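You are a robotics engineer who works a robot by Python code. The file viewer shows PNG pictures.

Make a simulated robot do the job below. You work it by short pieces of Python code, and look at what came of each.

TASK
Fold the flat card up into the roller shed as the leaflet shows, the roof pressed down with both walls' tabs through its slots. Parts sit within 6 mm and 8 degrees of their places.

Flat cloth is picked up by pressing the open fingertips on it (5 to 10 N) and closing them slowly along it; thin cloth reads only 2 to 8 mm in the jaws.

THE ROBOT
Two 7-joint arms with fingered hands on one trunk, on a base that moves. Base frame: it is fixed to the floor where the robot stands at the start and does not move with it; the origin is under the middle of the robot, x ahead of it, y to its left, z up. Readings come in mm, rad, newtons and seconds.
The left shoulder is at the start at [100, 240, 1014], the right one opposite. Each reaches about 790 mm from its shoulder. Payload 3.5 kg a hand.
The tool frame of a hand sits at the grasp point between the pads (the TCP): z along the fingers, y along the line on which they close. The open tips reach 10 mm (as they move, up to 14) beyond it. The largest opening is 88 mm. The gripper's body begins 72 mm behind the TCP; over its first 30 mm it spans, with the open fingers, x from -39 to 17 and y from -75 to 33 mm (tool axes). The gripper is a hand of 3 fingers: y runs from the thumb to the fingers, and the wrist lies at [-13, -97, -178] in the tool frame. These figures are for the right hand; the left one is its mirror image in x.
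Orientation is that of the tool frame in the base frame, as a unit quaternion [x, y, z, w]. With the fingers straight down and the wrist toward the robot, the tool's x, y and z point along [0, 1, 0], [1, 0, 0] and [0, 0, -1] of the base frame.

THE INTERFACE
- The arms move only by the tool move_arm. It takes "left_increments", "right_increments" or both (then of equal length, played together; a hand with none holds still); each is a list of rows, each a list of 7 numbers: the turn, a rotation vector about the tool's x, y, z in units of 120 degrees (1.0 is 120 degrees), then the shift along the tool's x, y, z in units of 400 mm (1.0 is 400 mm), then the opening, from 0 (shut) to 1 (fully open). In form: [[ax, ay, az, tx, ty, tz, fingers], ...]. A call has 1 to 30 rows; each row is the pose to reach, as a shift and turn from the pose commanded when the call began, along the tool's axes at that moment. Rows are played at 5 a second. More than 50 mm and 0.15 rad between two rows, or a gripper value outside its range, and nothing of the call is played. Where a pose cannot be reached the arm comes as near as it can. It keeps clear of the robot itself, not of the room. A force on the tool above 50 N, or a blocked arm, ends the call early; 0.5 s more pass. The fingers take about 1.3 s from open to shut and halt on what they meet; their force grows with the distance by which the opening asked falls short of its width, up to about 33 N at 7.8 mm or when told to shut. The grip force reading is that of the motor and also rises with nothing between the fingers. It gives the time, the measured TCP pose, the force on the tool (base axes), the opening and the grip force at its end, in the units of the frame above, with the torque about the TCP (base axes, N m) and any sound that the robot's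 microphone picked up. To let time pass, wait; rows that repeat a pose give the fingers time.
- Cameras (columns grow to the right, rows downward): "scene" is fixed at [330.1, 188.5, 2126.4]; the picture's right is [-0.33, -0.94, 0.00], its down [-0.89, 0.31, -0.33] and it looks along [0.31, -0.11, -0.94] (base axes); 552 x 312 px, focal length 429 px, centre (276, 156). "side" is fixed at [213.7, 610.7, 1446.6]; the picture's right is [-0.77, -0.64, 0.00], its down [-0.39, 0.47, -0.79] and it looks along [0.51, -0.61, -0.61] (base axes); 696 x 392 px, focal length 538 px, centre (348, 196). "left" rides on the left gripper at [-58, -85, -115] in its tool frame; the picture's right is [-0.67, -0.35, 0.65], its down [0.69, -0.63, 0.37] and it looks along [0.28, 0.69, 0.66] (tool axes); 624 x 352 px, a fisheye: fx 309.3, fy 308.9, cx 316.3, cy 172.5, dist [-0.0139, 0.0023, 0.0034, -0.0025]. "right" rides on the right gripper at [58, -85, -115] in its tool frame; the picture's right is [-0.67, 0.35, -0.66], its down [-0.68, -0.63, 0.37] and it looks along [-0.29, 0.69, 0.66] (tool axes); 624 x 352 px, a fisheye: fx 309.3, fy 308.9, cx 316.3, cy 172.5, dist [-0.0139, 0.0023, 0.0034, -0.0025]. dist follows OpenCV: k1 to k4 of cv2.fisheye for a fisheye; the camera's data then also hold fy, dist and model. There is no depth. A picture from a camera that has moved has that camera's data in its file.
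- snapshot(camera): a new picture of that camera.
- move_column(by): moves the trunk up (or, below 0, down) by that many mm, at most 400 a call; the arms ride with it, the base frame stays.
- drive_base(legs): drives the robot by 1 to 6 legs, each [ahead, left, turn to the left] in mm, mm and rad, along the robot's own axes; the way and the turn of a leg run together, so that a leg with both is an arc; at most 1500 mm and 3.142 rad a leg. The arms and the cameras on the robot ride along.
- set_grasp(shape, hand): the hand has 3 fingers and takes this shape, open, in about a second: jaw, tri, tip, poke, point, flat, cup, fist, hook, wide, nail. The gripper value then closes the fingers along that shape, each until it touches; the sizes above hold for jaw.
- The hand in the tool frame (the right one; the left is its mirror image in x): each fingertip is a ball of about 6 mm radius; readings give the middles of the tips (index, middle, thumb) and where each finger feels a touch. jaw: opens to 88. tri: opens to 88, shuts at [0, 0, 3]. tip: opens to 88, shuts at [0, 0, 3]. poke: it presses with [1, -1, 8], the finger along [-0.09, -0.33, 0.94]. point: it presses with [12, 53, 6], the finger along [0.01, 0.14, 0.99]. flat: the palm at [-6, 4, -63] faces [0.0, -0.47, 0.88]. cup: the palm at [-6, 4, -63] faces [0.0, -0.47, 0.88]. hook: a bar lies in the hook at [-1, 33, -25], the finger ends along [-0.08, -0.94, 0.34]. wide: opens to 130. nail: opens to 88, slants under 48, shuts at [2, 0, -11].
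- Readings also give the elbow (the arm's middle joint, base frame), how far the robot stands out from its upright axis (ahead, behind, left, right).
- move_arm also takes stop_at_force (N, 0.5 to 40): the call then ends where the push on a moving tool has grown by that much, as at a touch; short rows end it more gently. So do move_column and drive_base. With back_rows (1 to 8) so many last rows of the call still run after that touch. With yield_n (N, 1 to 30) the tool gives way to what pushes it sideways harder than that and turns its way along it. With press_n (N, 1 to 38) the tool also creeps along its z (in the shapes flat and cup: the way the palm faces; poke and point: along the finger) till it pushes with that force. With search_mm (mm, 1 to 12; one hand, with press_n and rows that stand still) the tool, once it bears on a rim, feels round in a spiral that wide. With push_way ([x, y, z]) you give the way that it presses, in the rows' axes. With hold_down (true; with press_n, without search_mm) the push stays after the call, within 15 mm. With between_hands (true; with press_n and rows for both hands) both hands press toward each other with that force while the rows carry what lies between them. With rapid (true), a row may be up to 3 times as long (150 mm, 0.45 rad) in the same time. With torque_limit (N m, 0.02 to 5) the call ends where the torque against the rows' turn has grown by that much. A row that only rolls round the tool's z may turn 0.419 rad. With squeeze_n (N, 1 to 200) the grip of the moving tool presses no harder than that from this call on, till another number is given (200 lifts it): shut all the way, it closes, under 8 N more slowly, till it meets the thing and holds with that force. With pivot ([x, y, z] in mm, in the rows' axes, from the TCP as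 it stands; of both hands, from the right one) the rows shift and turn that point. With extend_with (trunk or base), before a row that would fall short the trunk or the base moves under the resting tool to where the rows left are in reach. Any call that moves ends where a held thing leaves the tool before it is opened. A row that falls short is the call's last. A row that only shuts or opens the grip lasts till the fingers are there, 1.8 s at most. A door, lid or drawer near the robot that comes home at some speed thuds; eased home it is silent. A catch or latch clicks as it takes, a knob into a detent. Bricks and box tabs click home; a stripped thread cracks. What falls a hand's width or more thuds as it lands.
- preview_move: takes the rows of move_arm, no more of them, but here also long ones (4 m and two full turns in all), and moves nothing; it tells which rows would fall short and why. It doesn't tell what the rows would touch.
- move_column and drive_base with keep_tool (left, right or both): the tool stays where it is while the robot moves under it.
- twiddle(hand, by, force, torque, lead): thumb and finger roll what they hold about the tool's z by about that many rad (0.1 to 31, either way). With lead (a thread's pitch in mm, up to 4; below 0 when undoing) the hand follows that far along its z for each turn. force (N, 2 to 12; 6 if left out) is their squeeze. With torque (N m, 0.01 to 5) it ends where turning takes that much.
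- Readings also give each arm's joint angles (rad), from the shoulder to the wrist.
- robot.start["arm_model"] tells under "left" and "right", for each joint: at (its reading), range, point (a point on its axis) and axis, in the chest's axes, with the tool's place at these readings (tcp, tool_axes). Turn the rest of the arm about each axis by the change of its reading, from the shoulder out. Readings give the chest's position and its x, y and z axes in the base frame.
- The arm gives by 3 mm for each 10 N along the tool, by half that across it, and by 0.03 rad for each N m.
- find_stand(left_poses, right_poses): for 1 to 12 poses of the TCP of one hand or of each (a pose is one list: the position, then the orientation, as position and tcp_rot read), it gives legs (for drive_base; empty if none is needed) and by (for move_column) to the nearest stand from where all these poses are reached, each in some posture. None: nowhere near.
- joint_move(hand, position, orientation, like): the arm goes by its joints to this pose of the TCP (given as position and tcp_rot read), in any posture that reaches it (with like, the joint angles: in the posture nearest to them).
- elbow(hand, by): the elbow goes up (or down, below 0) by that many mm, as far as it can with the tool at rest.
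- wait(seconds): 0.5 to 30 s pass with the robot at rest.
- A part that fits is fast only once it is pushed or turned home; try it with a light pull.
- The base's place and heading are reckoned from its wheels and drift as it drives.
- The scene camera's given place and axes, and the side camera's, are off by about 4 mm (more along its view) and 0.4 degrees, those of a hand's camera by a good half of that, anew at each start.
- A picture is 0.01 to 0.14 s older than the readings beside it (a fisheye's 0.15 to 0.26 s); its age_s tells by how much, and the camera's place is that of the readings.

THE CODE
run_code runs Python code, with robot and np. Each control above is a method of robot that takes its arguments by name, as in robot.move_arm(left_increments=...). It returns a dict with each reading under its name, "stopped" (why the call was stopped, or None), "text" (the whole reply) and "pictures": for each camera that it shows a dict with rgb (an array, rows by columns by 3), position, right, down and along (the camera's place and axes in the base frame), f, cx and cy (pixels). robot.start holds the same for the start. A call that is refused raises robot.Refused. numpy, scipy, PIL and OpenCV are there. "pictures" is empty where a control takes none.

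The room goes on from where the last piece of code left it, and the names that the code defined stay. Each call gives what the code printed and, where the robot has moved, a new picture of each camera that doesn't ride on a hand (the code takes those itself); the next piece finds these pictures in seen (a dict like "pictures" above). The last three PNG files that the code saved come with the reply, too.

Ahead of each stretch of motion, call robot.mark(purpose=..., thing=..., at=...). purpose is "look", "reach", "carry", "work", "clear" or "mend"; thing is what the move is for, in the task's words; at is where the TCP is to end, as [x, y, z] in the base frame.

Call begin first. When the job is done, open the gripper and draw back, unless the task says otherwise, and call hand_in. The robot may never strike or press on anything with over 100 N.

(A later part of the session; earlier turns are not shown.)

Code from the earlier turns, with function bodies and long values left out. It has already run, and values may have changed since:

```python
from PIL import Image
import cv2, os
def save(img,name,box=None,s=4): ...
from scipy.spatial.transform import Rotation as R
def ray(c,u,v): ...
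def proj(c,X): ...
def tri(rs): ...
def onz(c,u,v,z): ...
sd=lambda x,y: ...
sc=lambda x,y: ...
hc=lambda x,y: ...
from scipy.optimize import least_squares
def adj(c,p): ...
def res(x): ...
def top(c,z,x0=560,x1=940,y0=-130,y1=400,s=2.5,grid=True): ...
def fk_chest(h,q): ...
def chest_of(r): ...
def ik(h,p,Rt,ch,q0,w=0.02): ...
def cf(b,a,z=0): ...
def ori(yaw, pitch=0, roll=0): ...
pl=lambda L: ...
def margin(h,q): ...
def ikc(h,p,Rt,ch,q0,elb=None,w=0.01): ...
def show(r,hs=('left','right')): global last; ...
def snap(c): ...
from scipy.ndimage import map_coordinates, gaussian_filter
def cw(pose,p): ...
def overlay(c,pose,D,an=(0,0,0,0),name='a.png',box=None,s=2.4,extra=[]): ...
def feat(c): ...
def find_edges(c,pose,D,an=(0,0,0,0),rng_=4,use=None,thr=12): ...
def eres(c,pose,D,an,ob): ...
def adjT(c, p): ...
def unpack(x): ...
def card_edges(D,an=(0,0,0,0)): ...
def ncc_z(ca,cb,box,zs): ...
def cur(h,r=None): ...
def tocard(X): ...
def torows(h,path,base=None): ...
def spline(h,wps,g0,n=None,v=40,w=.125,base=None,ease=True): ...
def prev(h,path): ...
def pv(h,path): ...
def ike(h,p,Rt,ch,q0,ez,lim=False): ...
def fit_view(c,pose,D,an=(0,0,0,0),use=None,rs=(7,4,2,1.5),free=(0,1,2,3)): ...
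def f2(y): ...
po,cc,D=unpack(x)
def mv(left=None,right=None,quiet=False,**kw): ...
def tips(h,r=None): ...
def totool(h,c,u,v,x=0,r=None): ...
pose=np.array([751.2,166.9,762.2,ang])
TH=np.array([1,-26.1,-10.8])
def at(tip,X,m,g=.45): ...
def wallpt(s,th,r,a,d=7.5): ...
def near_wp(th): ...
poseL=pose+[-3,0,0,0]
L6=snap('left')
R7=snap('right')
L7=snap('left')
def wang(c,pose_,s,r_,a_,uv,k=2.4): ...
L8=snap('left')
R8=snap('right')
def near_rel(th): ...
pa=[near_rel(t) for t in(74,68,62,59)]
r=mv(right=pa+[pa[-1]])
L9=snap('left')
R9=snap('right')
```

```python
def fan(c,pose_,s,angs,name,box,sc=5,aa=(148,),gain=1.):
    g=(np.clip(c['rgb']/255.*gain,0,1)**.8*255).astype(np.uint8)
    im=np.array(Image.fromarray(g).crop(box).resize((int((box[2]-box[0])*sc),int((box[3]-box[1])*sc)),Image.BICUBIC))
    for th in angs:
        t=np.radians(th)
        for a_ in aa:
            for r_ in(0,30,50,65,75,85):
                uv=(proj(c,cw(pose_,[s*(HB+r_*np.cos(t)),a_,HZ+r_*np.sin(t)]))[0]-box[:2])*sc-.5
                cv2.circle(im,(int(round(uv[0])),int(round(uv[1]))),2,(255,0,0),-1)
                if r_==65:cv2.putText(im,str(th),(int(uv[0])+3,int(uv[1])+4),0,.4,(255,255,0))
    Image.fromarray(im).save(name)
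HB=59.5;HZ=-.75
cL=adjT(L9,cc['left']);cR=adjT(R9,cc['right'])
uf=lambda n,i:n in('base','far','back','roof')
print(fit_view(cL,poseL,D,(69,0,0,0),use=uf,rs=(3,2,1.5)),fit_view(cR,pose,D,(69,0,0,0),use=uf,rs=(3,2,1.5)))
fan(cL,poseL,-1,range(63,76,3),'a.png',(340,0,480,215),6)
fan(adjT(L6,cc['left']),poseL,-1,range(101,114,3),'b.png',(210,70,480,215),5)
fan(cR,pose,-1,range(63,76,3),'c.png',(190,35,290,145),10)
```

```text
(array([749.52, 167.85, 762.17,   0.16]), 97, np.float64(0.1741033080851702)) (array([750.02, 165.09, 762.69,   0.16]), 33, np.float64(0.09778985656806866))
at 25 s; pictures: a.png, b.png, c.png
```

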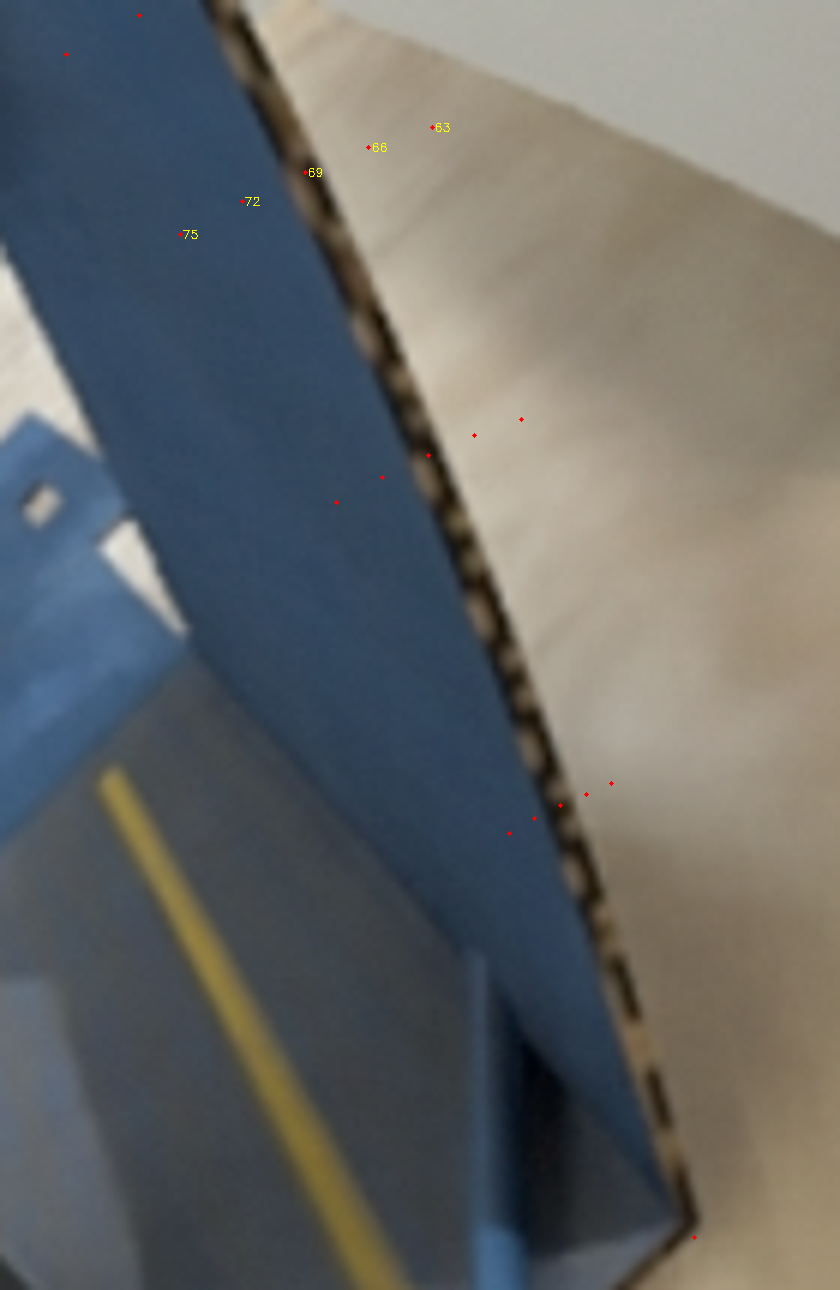

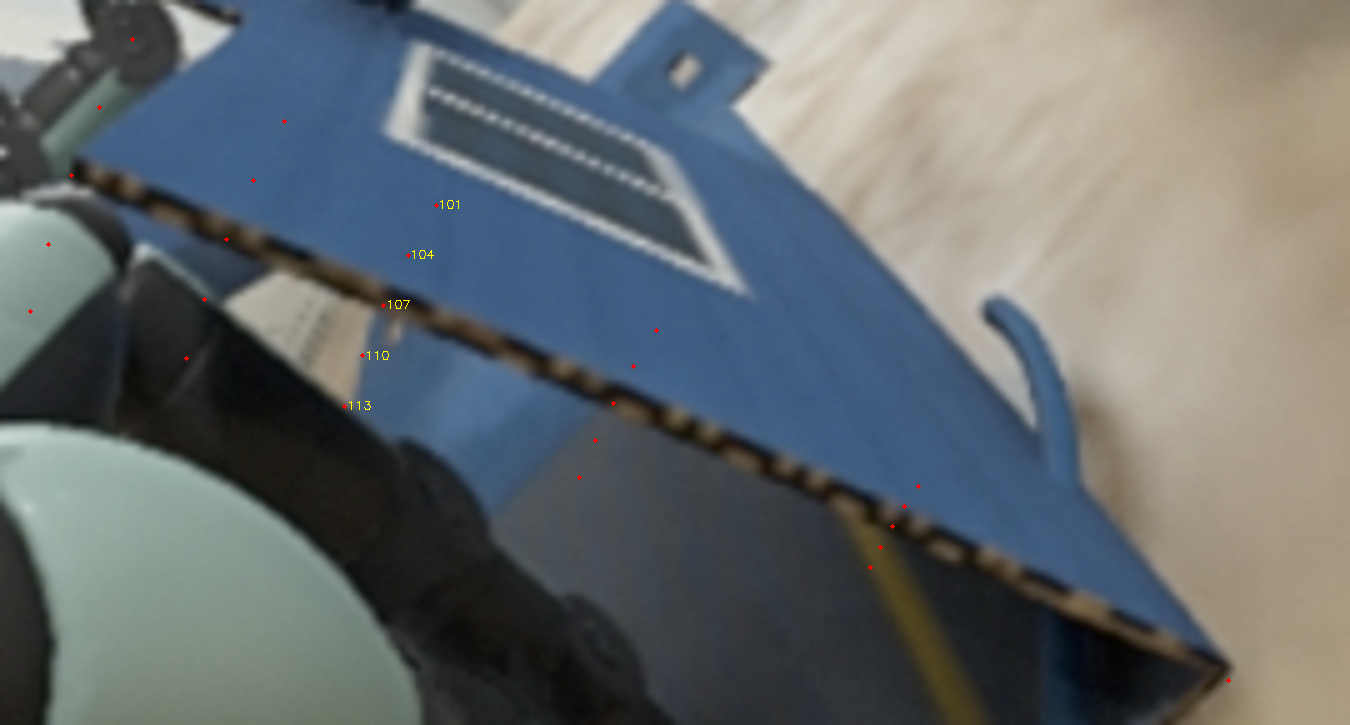

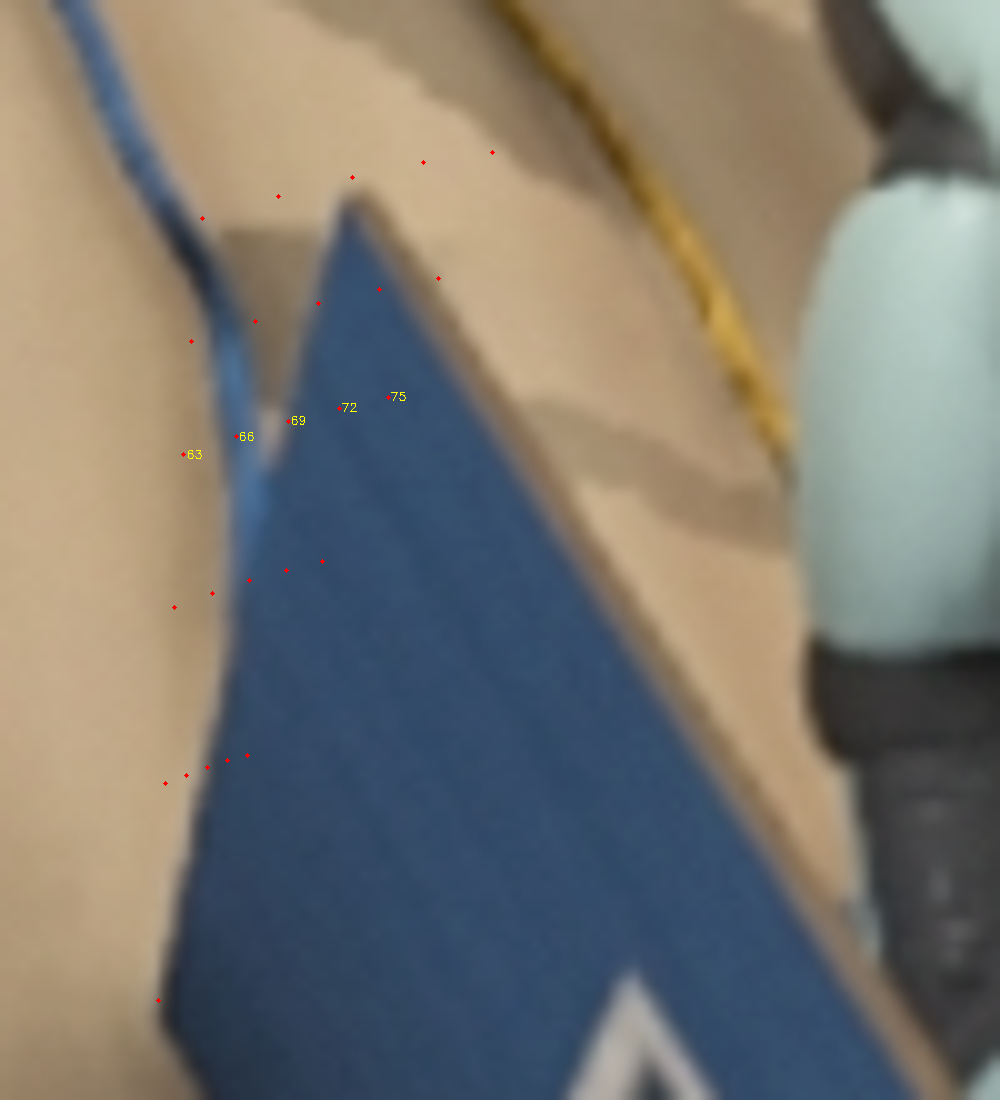

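```python
ahat=cf(0,1)-cf(0,0);bhat=cf(1,0)-cf(0,0)
def lean_path(deg,n,still=1):
    p,m=cur('left');T=np.array(last['left_fingertips'])[:2];out=[]
    sp=np.ones(n);sp[0]=.5;sp[-1]=.5;us=np.cumsum(sp)/sp.sum();u0=0
    for u in us:
        for k in range(5):
            W=T@m.T+p;piv=W[W[:,2].argmin()]
            Rr=R.from_rotvec(ahat*np.radians(deg)*(u-u0)/5).as_matrix()
            p=piv+Rr@(p-piv)+bhat*6*np.radians(deg)*(u-u0)/5;m=Rr@m
        u0=u;out.append((p,m,0))
    return out+[out[-1]]*still
pa=lean_path(22,5);print(prev('left',pa));m=cur('left')[1]
robot.mark(purpose='work',thing='base of the card',at=list(map(float,pa[-1][0])))
r=mv(left=pa,press_n=12,hold_down=True,push_way=list(map(float,m.T@[0,0,-1.])));print(tips('left'),r.get('left_touch'))
L10=snap('left');overlay(adjT(L10,cc['left']),poseL,D,(69,0,0,0),name='a.png')
R10=snap('right');overlay(adjT(R10,cc['right']),pose,D,(69,0,0,0),name='b.png')
```

```text
every row is in reach
left fingertips at the last pose, as now bent (base frame): [[724.0, 278.0, 765.0], [739.0, 274.0, 761.0], [734.0, 270.0, 770.0]]
t 26.8 stopped None
  left [730.1 275.7 772.9] F [-3.2 -0.6 12.7] T [ 0.   -0.1  -0.02] w 0.1 33.4 q [ 0.86  0.9  -0.51  1.65  2.37 -1.31 -0.38] elb [512. 594. 859.]
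  right [660.7 203.7 817.5] F [0.2 1.  0. ] T [ 0.   -0.01  0.02] w 41.7 0.1 q [ 1.52  0.74 -1.24  2.29  1.06 -1.54  1.79] elb [ 622. -174.  963.]
[[-10.06 114.18  10.29]
 [  5.25 109.34   7.17]
 [ -1.16 104.4   15.76]] [None, [8.0, 3.4, 2.8], None]
at 27 s; pictures: scene, side, a.png, b.png
```

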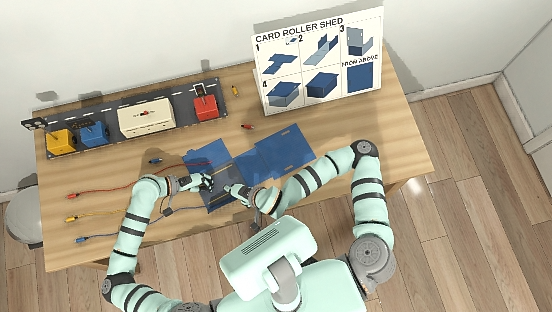

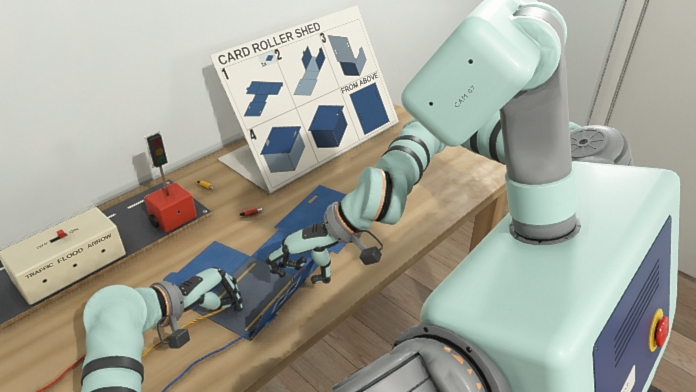

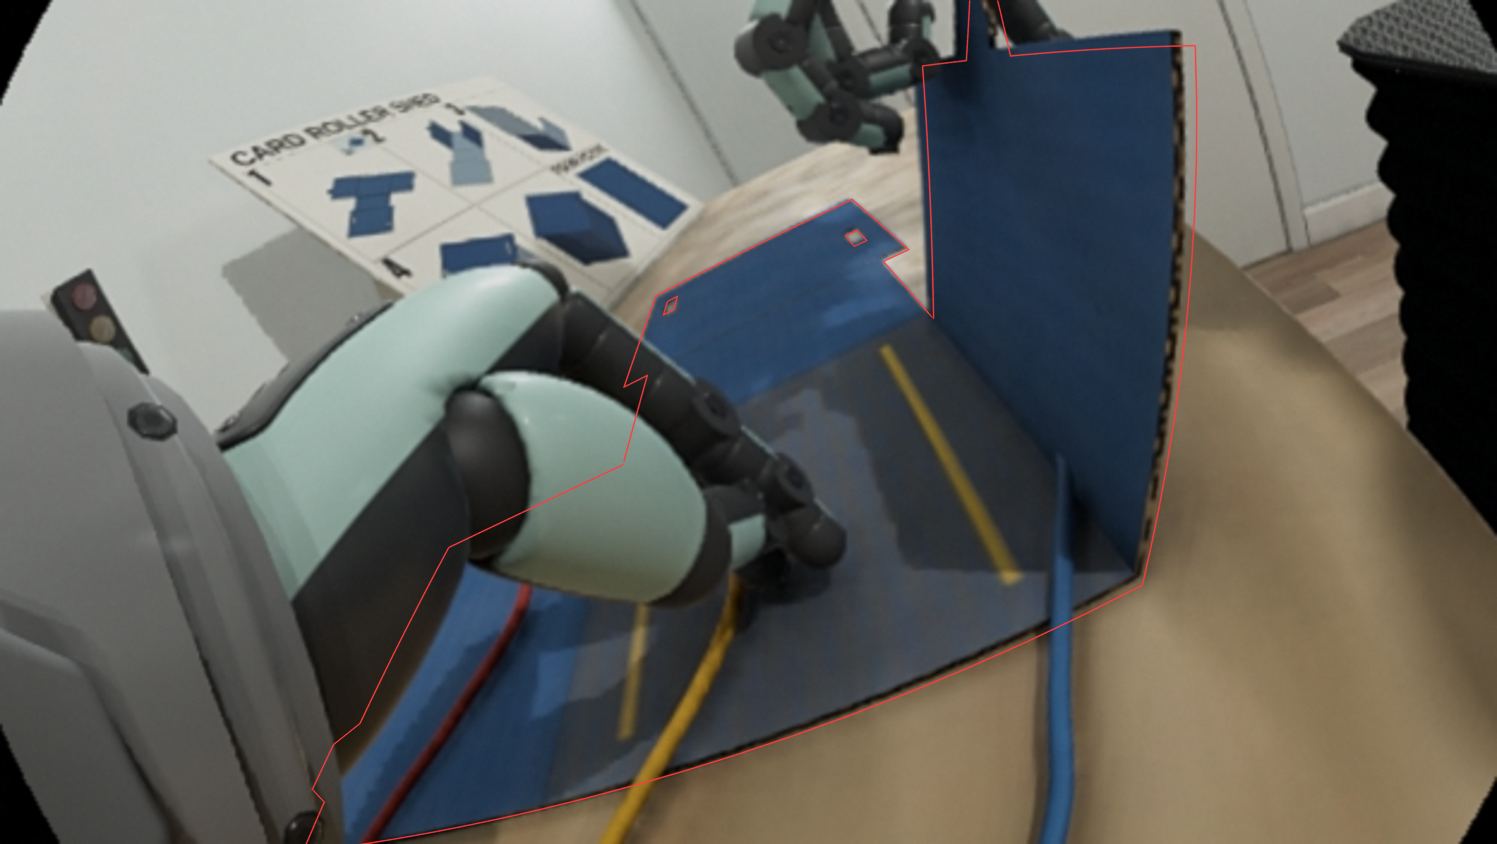

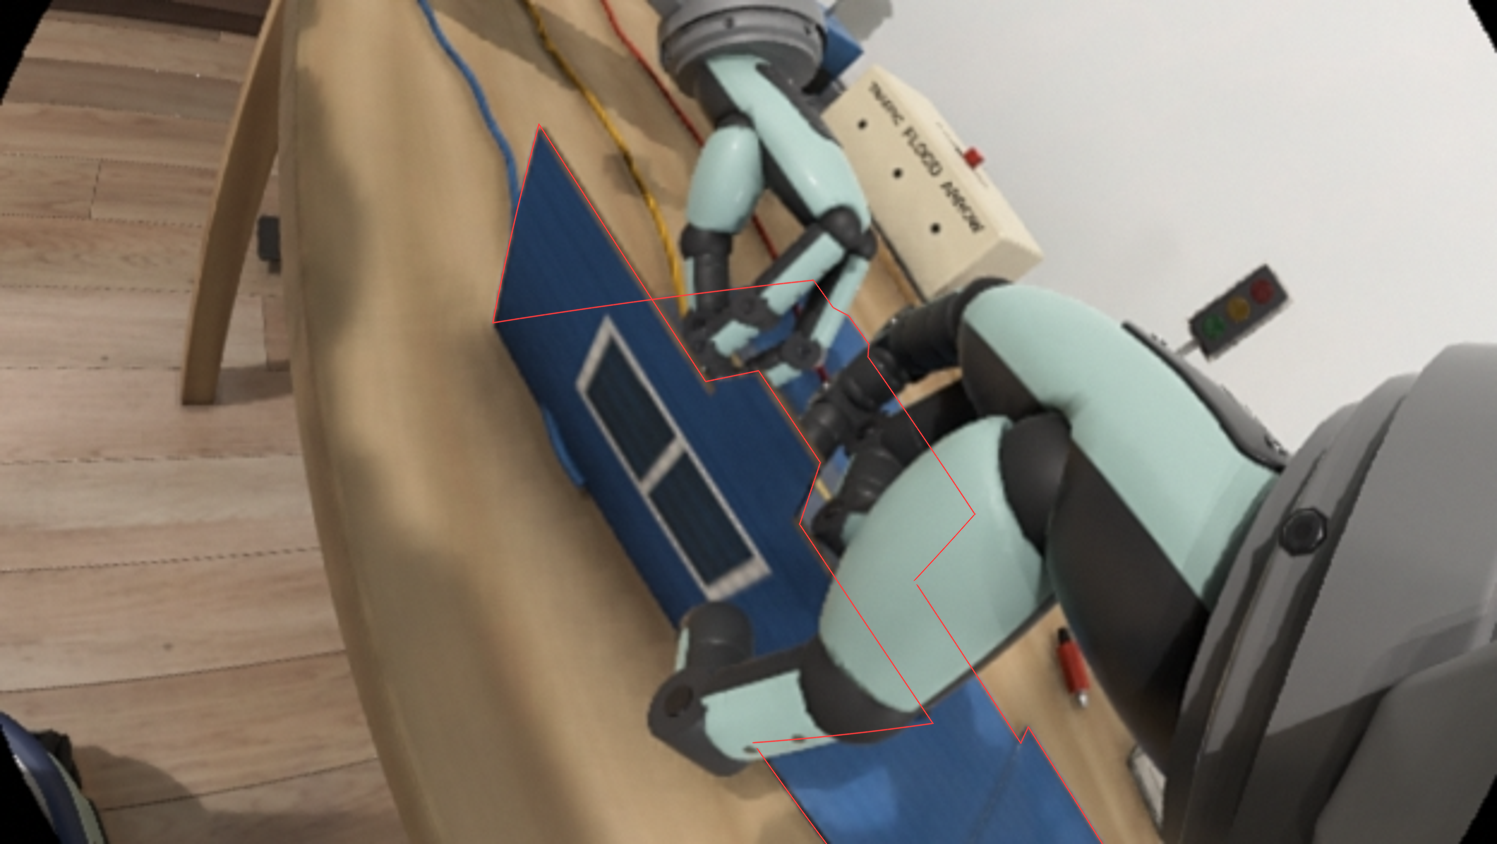

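```python
pa=[near_rel(66),near_rel(77)]+[near_wp(t) for t in(88,99,110,119,125,128,128.5,128.5)]
robot.mark(purpose='work',thing='near wall of the card',at=list(map(float,pa[-1][0])))
r=mv(right=pa);print(tips('right'),r.get('right_touch'))
L11=snap('left');R11=snap('right')
pa=[near_wp(t) for t in(124,115,105,96,88,84,83,83)]
r=mv(right=pa);print(tips('right'),r.get('right_touch'))
L12=snap('left');R12=snap('right')
pL,n_,e_=fit_view(adjT(L10,cc['left']),poseL,D,(69,0,0,0),use=uf,rs=(5,3,1.5));print(pL,n_,e_)
fan(adjT(L11,cc['left']),pL,-1,range(121,136,3),'a.png',(230,120,490,260),5,gain=1.3)
fan(adjT(L12,cc['left']),pL,-1,range(84,97,3),'b.png',(350,0,500,250),5,gain=1.3)
fan(adjT(R12,cc['right']),pose,-1,range(84,97,3),'c.png',(160,40,290,160),9)
```

```text
t 28.9 stopped None
  left [730.1 276.  773. ] F [-0.5 -0.6 14.3] T [ 0.02 -0.11 -0.02] w 0.1 33.2 q [ 0.85  0.89 -0.51  1.65  2.38 -1.31 -0.38] elb [511. 594. 862.]
  right [754.6 206.2 819.3] F [-0.8 -0.4  1.3] T [-0.04  0.03  0.02] w 41.0 0.0 q [ 1.59  0.69 -1.22  1.98  1.12 -1.49  1.73] elb [ 631. -155.  980.]
[[ 32.63  44.96  71.71]
 [  4.29  26.17  93.8 ]
 [-17.18  31.3   65.57]] [None, None, [-1.7, -22.4, -5.2]]
t 30.6 stopped None
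  left [730.1 276.1 773. ] F [-1.  -0.3 13.1] T [-0.03 -0.17 -0.02] w 0.1 32.7 q [ 0.85  0.89 -0.51  1.65  2.38 -1.31 -0.38] elb [511. 594. 862.]
  right [691.5 207.  829.9] F [ 0.7  0.3 -0.3] T [0.   0.   0.01] w 40.8 0.0 q [ 1.57  0.74 -1.21  2.19  1.12 -1.5   1.73] elb [ 626. -172.  980.]
[[-31.17  58.88  82.81]
 [-56.61  35.64 104.18]
 [-77.45  36.51  76.11]] None
[748.28 165.91 761.54   0.15] 93 0.3761072737010705
at 31 s; pictures: scene, side, a.png, b.png, c.png
```

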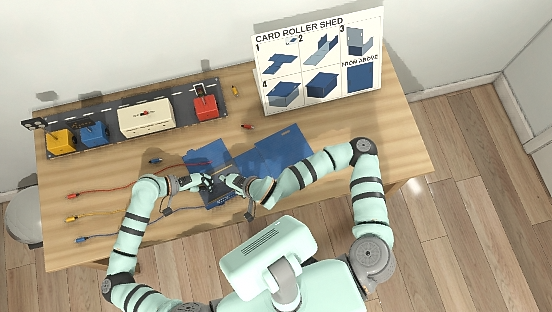

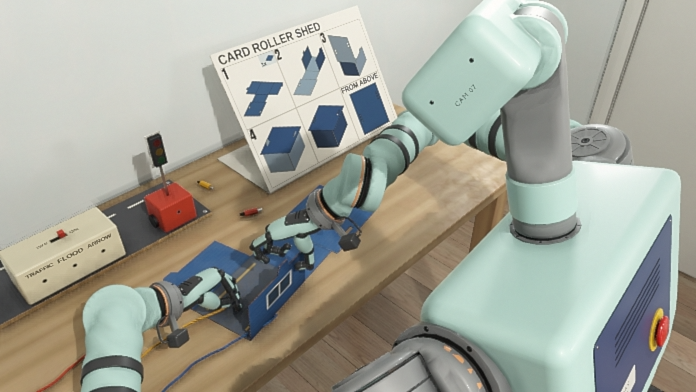

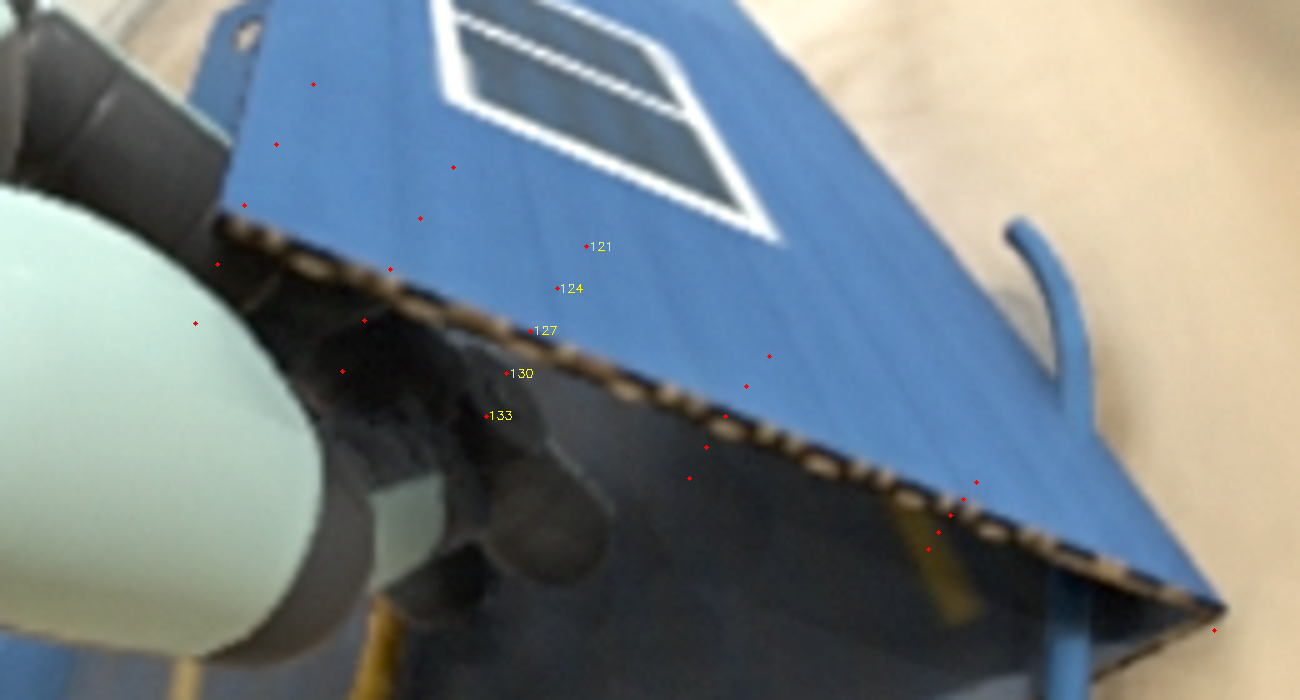

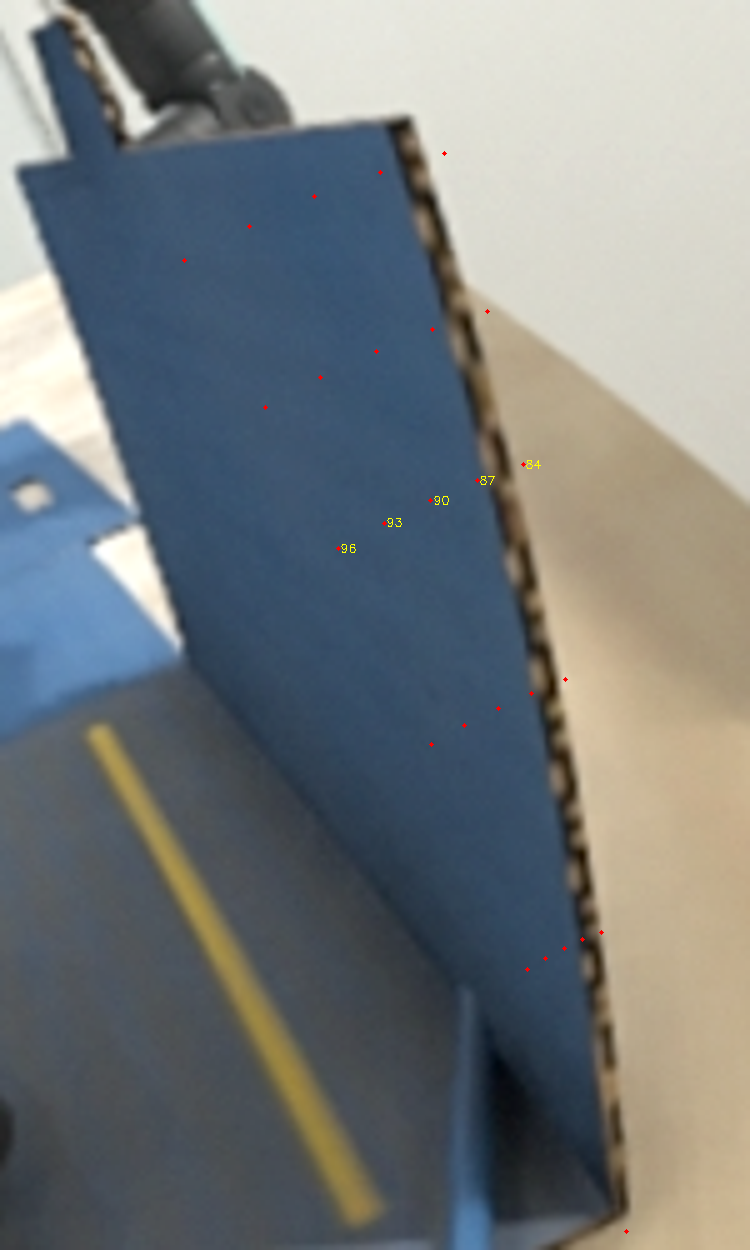

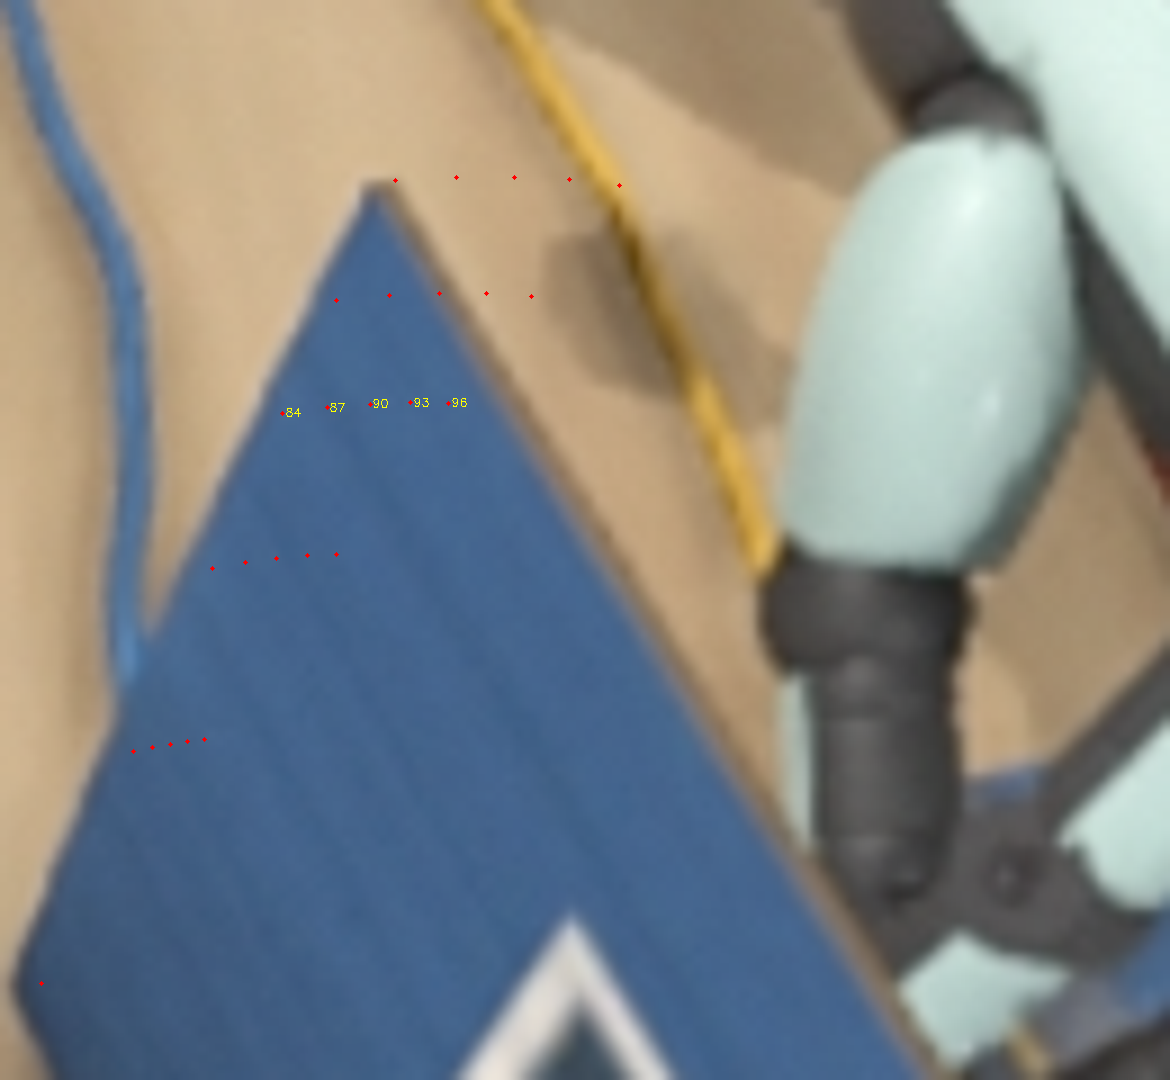

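```python
def front(c,pose_,a_=148,b0=110,b1=-110,z0=-15,z1=110,s=6):
    bs=np.arange(b0,b1,-1/s);zs=np.arange(z1,z0,-1/s);Zg,Bg=np.meshgrid(zs,bs,indexing='ij')
    uv=proj(c,cw(pose_,np.stack([Bg.ravel(),np.full(Bg.size,a_),Zg.ravel()],1))).reshape(*Bg.shape,2).astype(np.float32)-.5
    im=cv2.remap(c['rgb'],uv[...,0],uv[...,1],cv2.INTER_CUBIC)
    return (np.clip(im/255.*1.3,0,1)**.8*255).astype(np.uint8)
def stripe(c,pose_,p,q,w=5,a_=148,n=40):
    # line through the card's cut edge: where the picture stops being blue/grey, both borders
    p=np.array(p,float);q=np.array(q,float);d=(q-p)/np.linalg.norm(q-p);nn=np.array([-d[1],d[0]]);ss=np.arange(-w,w,.05);im=c['rgb'].astype(float)
    ts=np.linspace(0,1,n*4);pts=p+ts[:,None,None]*(q-p)+ss[None,:,None]*nn
    uv=proj(c,cw(pose_,np.stack([pts[...,0].ravel(),np.full(pts[...,0].size,a_),pts[...,1].ravel()],1)))-.5
    I=np.stack([map_coordinates(im[...,k],[uv[:,1],uv[:,0]],order=3,mode='nearest').reshape(len(ts),-1) for k in range(3)],-1)
    # corrugation: strong variation along the edge
    Y=I[...,0];V=gaussian_filter((Y-gaussian_filter(Y,(5,0)))**2,(4,6));j=V.argmax(1);P_=pts[np.arange(len(ts)),j]
    o=least_squares(lambda z:ss[j]-z[0]-z[1]*ts,[0,0],loss='cauchy',f_scale=.25)
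    A=p+o.x[0]*nn;B=q+(o.x[0]+o.x[1])*nn;return A,B,np.median(abs(o.fun))
def measure(c,pose_,s,th,r0=10,r1=80,base=(-55,10),name=None,w=5):
    t=np.radians(th);e=np.array([s*np.cos(t),np.sin(t)]);h=np.array([s*HB,HZ])
    A,B,e1=stripe(c,pose_,h+r0*e,h+r1*e,w);A0,B0,e0=stripe(c,pose_,(base[0],0),(base[1],0),3.5)
    d=B-A;d0=B0-A0;a0=np.arctan2(d0[1],d0[0]);a=np.degrees(np.arctan2(d[1],d[0])-a0);a=a if s>0 else 180-a
    k=np.linalg.solve(np.c_[d,-d0],A0-A);X=A+k[0]*d
    if name:
        im=front(c,pose_)
        for U,V_ in((A,B),(A0,B0)):
            for W_ in np.linspace(U,V_,8):cv2.circle(im,(int((110-W_[0])*6),int((110-W_[1])*6)),2,(255,0,0),-1)
        Image.fromarray(im).save(name)
    return round(a,2),'base tilt',round(np.degrees(a0),2),'hinge',X.round(1),round(e1,2),round(e0,2)
print(measure(adjT(L6,cc['left']),poseL,-1,107))
print(measure(adjT(L9,cc['left']),poseL,-1,69,r1=68))
print(measure(adjT(L10,cc['left']),poseL,-1,69,name='a.png'))
print(measure(adjT(L11,cc['left']),poseL,-1,128,name='b.png'))
print(measure(adjT(L12,cc['left']),poseL,-1,85,name='c.png'))
```

```text
(np.float64(107.77), 'base tilt', np.float64(0.6), 'hinge', array([-60.3,  -0. ]), np.float64(0.08), np.float64(0.14))
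(np.float64(69.65), 'base tilt', np.float64(0.69), 'hinge', array([-60. ,  -0.1]), np.float64(0.1), np.float64(0.27))
(np.float64(70.86), 'base tilt', np.float64(-0.12), 'hinge', array([-60.2,   2.1]), np.float64(0.29), np.float64(0.34))
(np.float64(129.93), 'base tilt', np.float64(0.78), 'hinge', array([-60.7,   0.9]), np.float64(0.05), np.float64(0.24))
(np.float64(86.18), 'base tilt', np.float64(0.99), 'hinge', array([-59.2,   1.5]), np.float64(0.1), np.float64(0.29))
at 31 s; pictures: a.png, b.png, c.png
```

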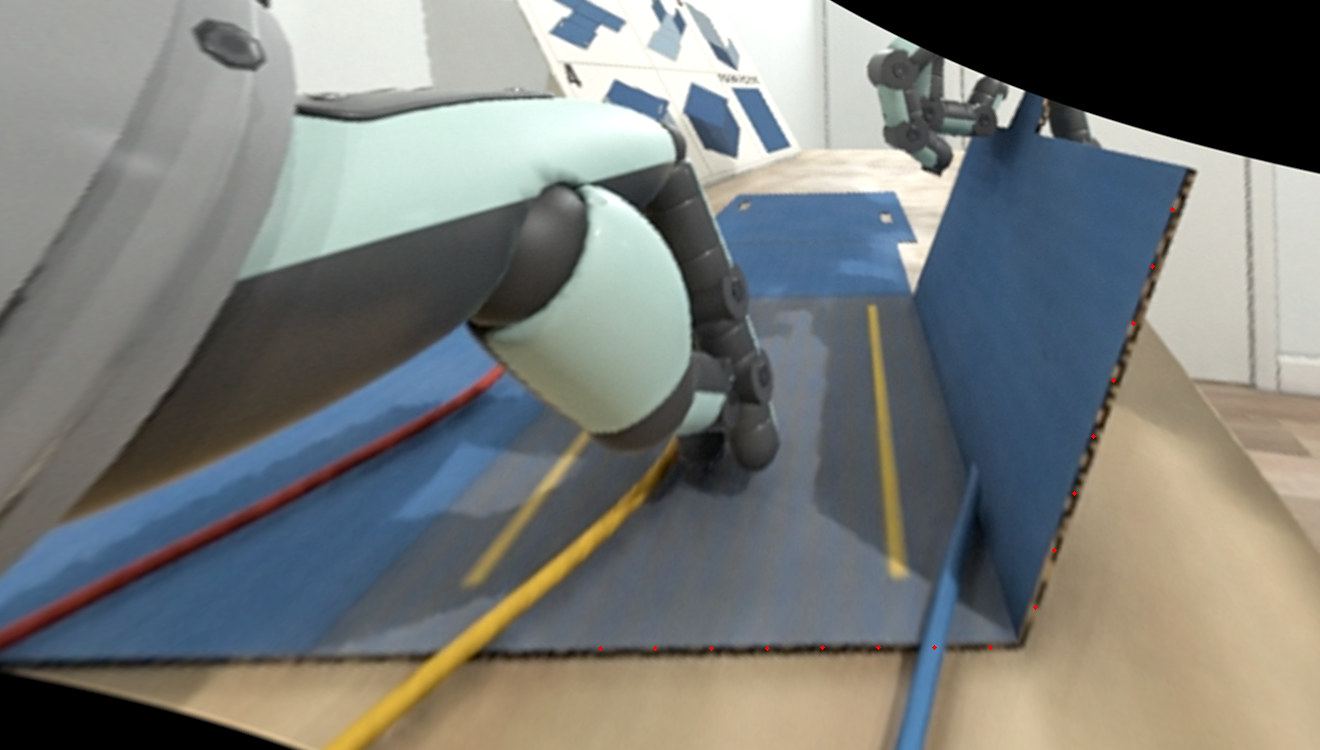

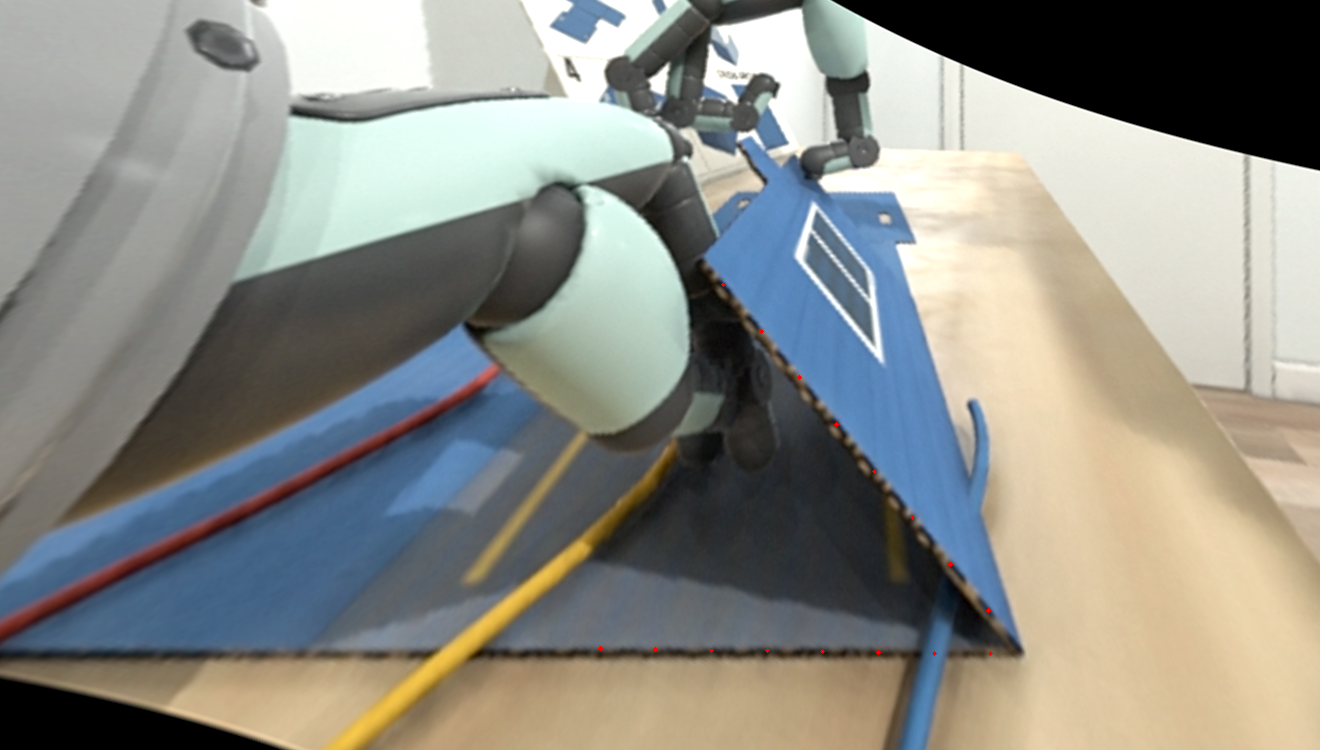

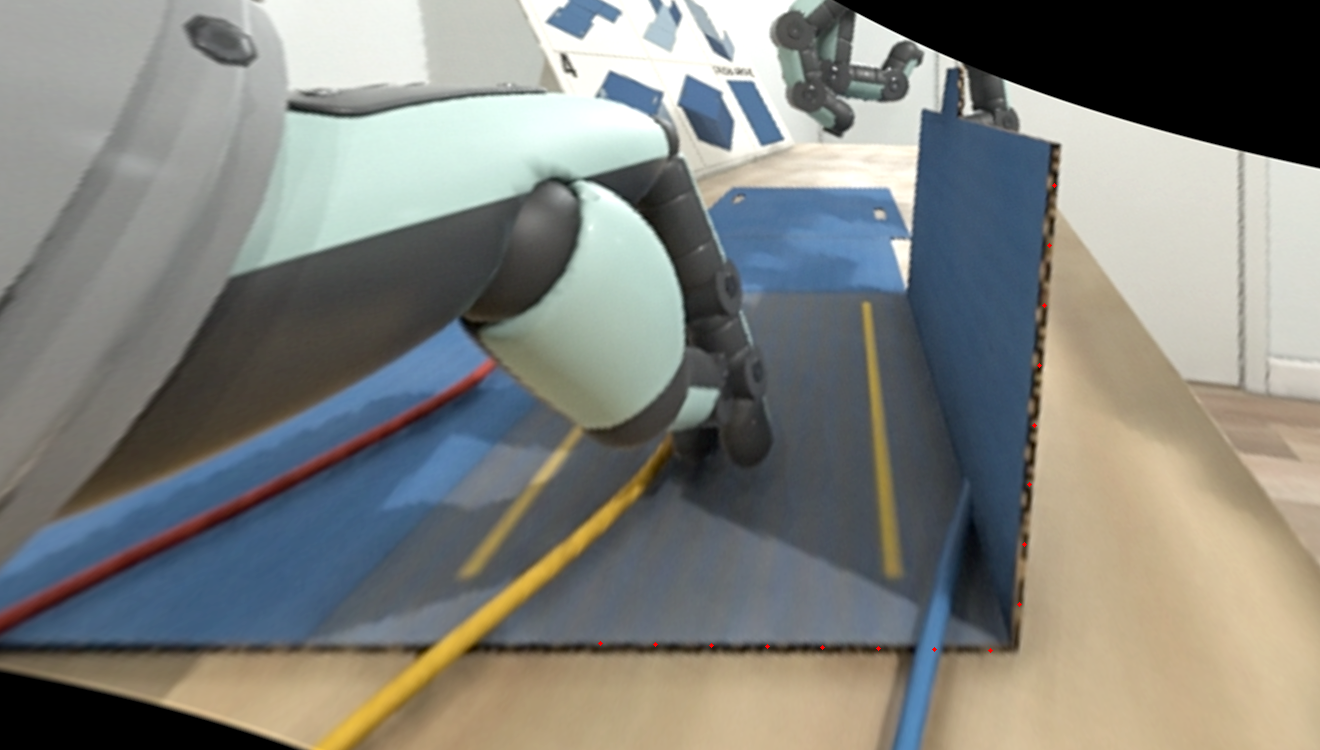

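```python
cl=adjT(L10,cc['left']);cr=adjT(R10,cc['right'])
cl=dict(cl);cl['position']=cl['position']+[3,0,0]
J={}
for nm,(ul,ur) in dict(MCP=((535,290),(843,228)),PIP=((705,410),(745,308)),DIP=((785,482),(695,332))).items():
    X,e=tri([ray(cl,ul[0]/2.4,ul[1]/2.4),ray(cr,ur[0]/2.4,ur[1]/2.4)]);Xc=tocard(X);p,m=cur('left');J[nm]=m.T@(X-[3,0,0]-p)
    t=np.radians(138);v=np.array([Xc[0]+59.5,Xc[2]+.75]);print(nm,Xc,e,'tool',J[nm],'along',v@[-np.cos(t),np.sin(t)],'off',v@[np.sin(t),np.cos(t)])
```

```text
MCP [ 11.78 114.56  81.62] [0.7, 0.7] tool [-14.44  26.66 -65.38] along 108.08774854090473 off -13.520400149816226
PIP [ -3.69 111.63  46.1 ] [2.1, 2.1] tool [-15.62  12.74 -29.12] along 72.82390561512138 off 2.5294173586330433
DIP [-10.48 115.41  28.56] [1.3, 1.3] tool [-15.42   1.27 -13.75] along 56.04261139652238 off 11.015774547055878
at 31 s; pictures: none, as the robot has not moved
```

```python
pa=lean_path(18,4);t=prev('left',pa);print(t);m=cur('left')[1]
pr_=[near_wp(t) for t in(88,98,109,120,129,134.5,136.8,137,137)];t2=prev('right',pr_);print(t2)
if t.startswith('every') and t2.startswith('every'):
    robot.mark(purpose='work',thing='base of the card',at=list(map(float,pa[-1][0])))
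    r=mv(left=pa,press_n=12,hold_down=True,push_way=list(map(float,m.T@[0,0,-1.])));print(tips('left'),r.get('left_touch'))
    robot.mark(purpose='work',thing='near wall of the card',at=list(map(float,pr_[-1][0])))
    r=mv(right=pr_);print(tips('right'),r.get('right_touch'),r.get('left_touch'))
    L13=snap('left');R13=snap('right')
    pa=[near_wp(t) for t in(132,122,111,100,91,86,85,85)]
    r=mv(right=pa);print(tips('right'),r.get('right_touch'))
    L14=snap('left');R14=snap('right')
    print(measure(adjT(L13,cc['left']),poseL,-1,138,name='a.png'))
    print(measure(adjT(L14,cc['left']),poseL,-1,91,name='b.png'))
    fan(adjT(R14,cc['right']),pose,-1,range(84,97,3),'c.png',(160,40,290,160),9)
```

```text
every row is in reach
left fingertips at the last pose, as now bent (base frame): [[728.0, 279.0, 771.0], [742.0, 275.0, 763.0], [739.0, 271.0, 773.0]]
every row is in reach
right fingertips at the last pose, as now bent (base frame): [[785.0, 216.0, 826.0], [760.0, 192.0, 848.0], [738.0, 194.0, 819.0]]
t 31.8 stopped None
  left [733.9 276.6 775.5] F [-0.9  0.  13.7] T [-0.02 -0.07  0.02] w 0.1 33.3 q [ 0.95  0.86 -0.59  1.44  2.61 -1.47 -0.22] elb [538. 579. 868.]
  right [691.9 207.3 829.7] F [ 0.5 -0.4  0.1] T [0.02 0.   0.03] w 40.8 0.0 q [ 1.57  0.74 -1.21  2.19  1.12 -1.5   1.73] elb [ 625. -170.  979.]
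[[ -6.   114.47  14.81]
 [  7.59 109.67   7.06]
 [  4.18 104.7   17.22]] [None, [9.8, 3.6, 3.8], None]
t 33.7 stopped None
  left [733.9 276.6 775.6] F [-0.4 -0.6 12. ] T [ 0.   -0.1  -0.02] w 0.1 33.2 q [ 0.95  0.86 -0.59  1.45  2.61 -1.46 -0.22] elb [538. 579. 868.]
  right [761.1 206.  812.6] F [-0.5 -1.2  0.5] T [-0.01  0.02 -0.02] w 40.5 0.0 q [ 1.57  0.69 -1.23  1.95  1.1  -1.45  1.71] elb [ 631. -154.  973.]
[[ 39.04  43.57  65.06]
 [ 10.58  24.82  87.04]
 [-11.42  29.12  58.41]] [None, None, [-1.9, -22.3, -5.4]] [None, [8.5, 2.6, 2.7], None]
t 35.4 stopped None
  left [733.9 276.6 775.6] F [-0.1  0.4 11.8] T [-0.01 -0.06 -0.02] w 0.1 33.1 q [ 0.95  0.86 -0.59  1.45  2.61 -1.46 -0.22] elb [538. 579. 868.]
  right [696.1 205.4 830.3] F [ 1.   0.2 -0.1] T [0.04 0.01 0.03] w 41.1 0.0 q [ 1.57  0.74 -1.21  2.18  1.12 -1.49  1.72] elb [ 629. -169.  982.]
[[-26.75  56.44  83.14]
 [-52.28  33.37 104.6 ]
 [-74.28  34.42  75.66]] None
(np.float64(138.01), 'base tilt', np.float64(0.62), 'hinge', array([-59.2,   0.5]), np.float64(0.03), np.float64(0.13))
(np.float64(94.46), 'base tilt', np.float64(0.69), 'hinge', array([-59. ,   0.4]), np.float64(0.16), np.float64(0.16))
at 35 s; pictures: scene, side, a.png, b.png, c.png
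```

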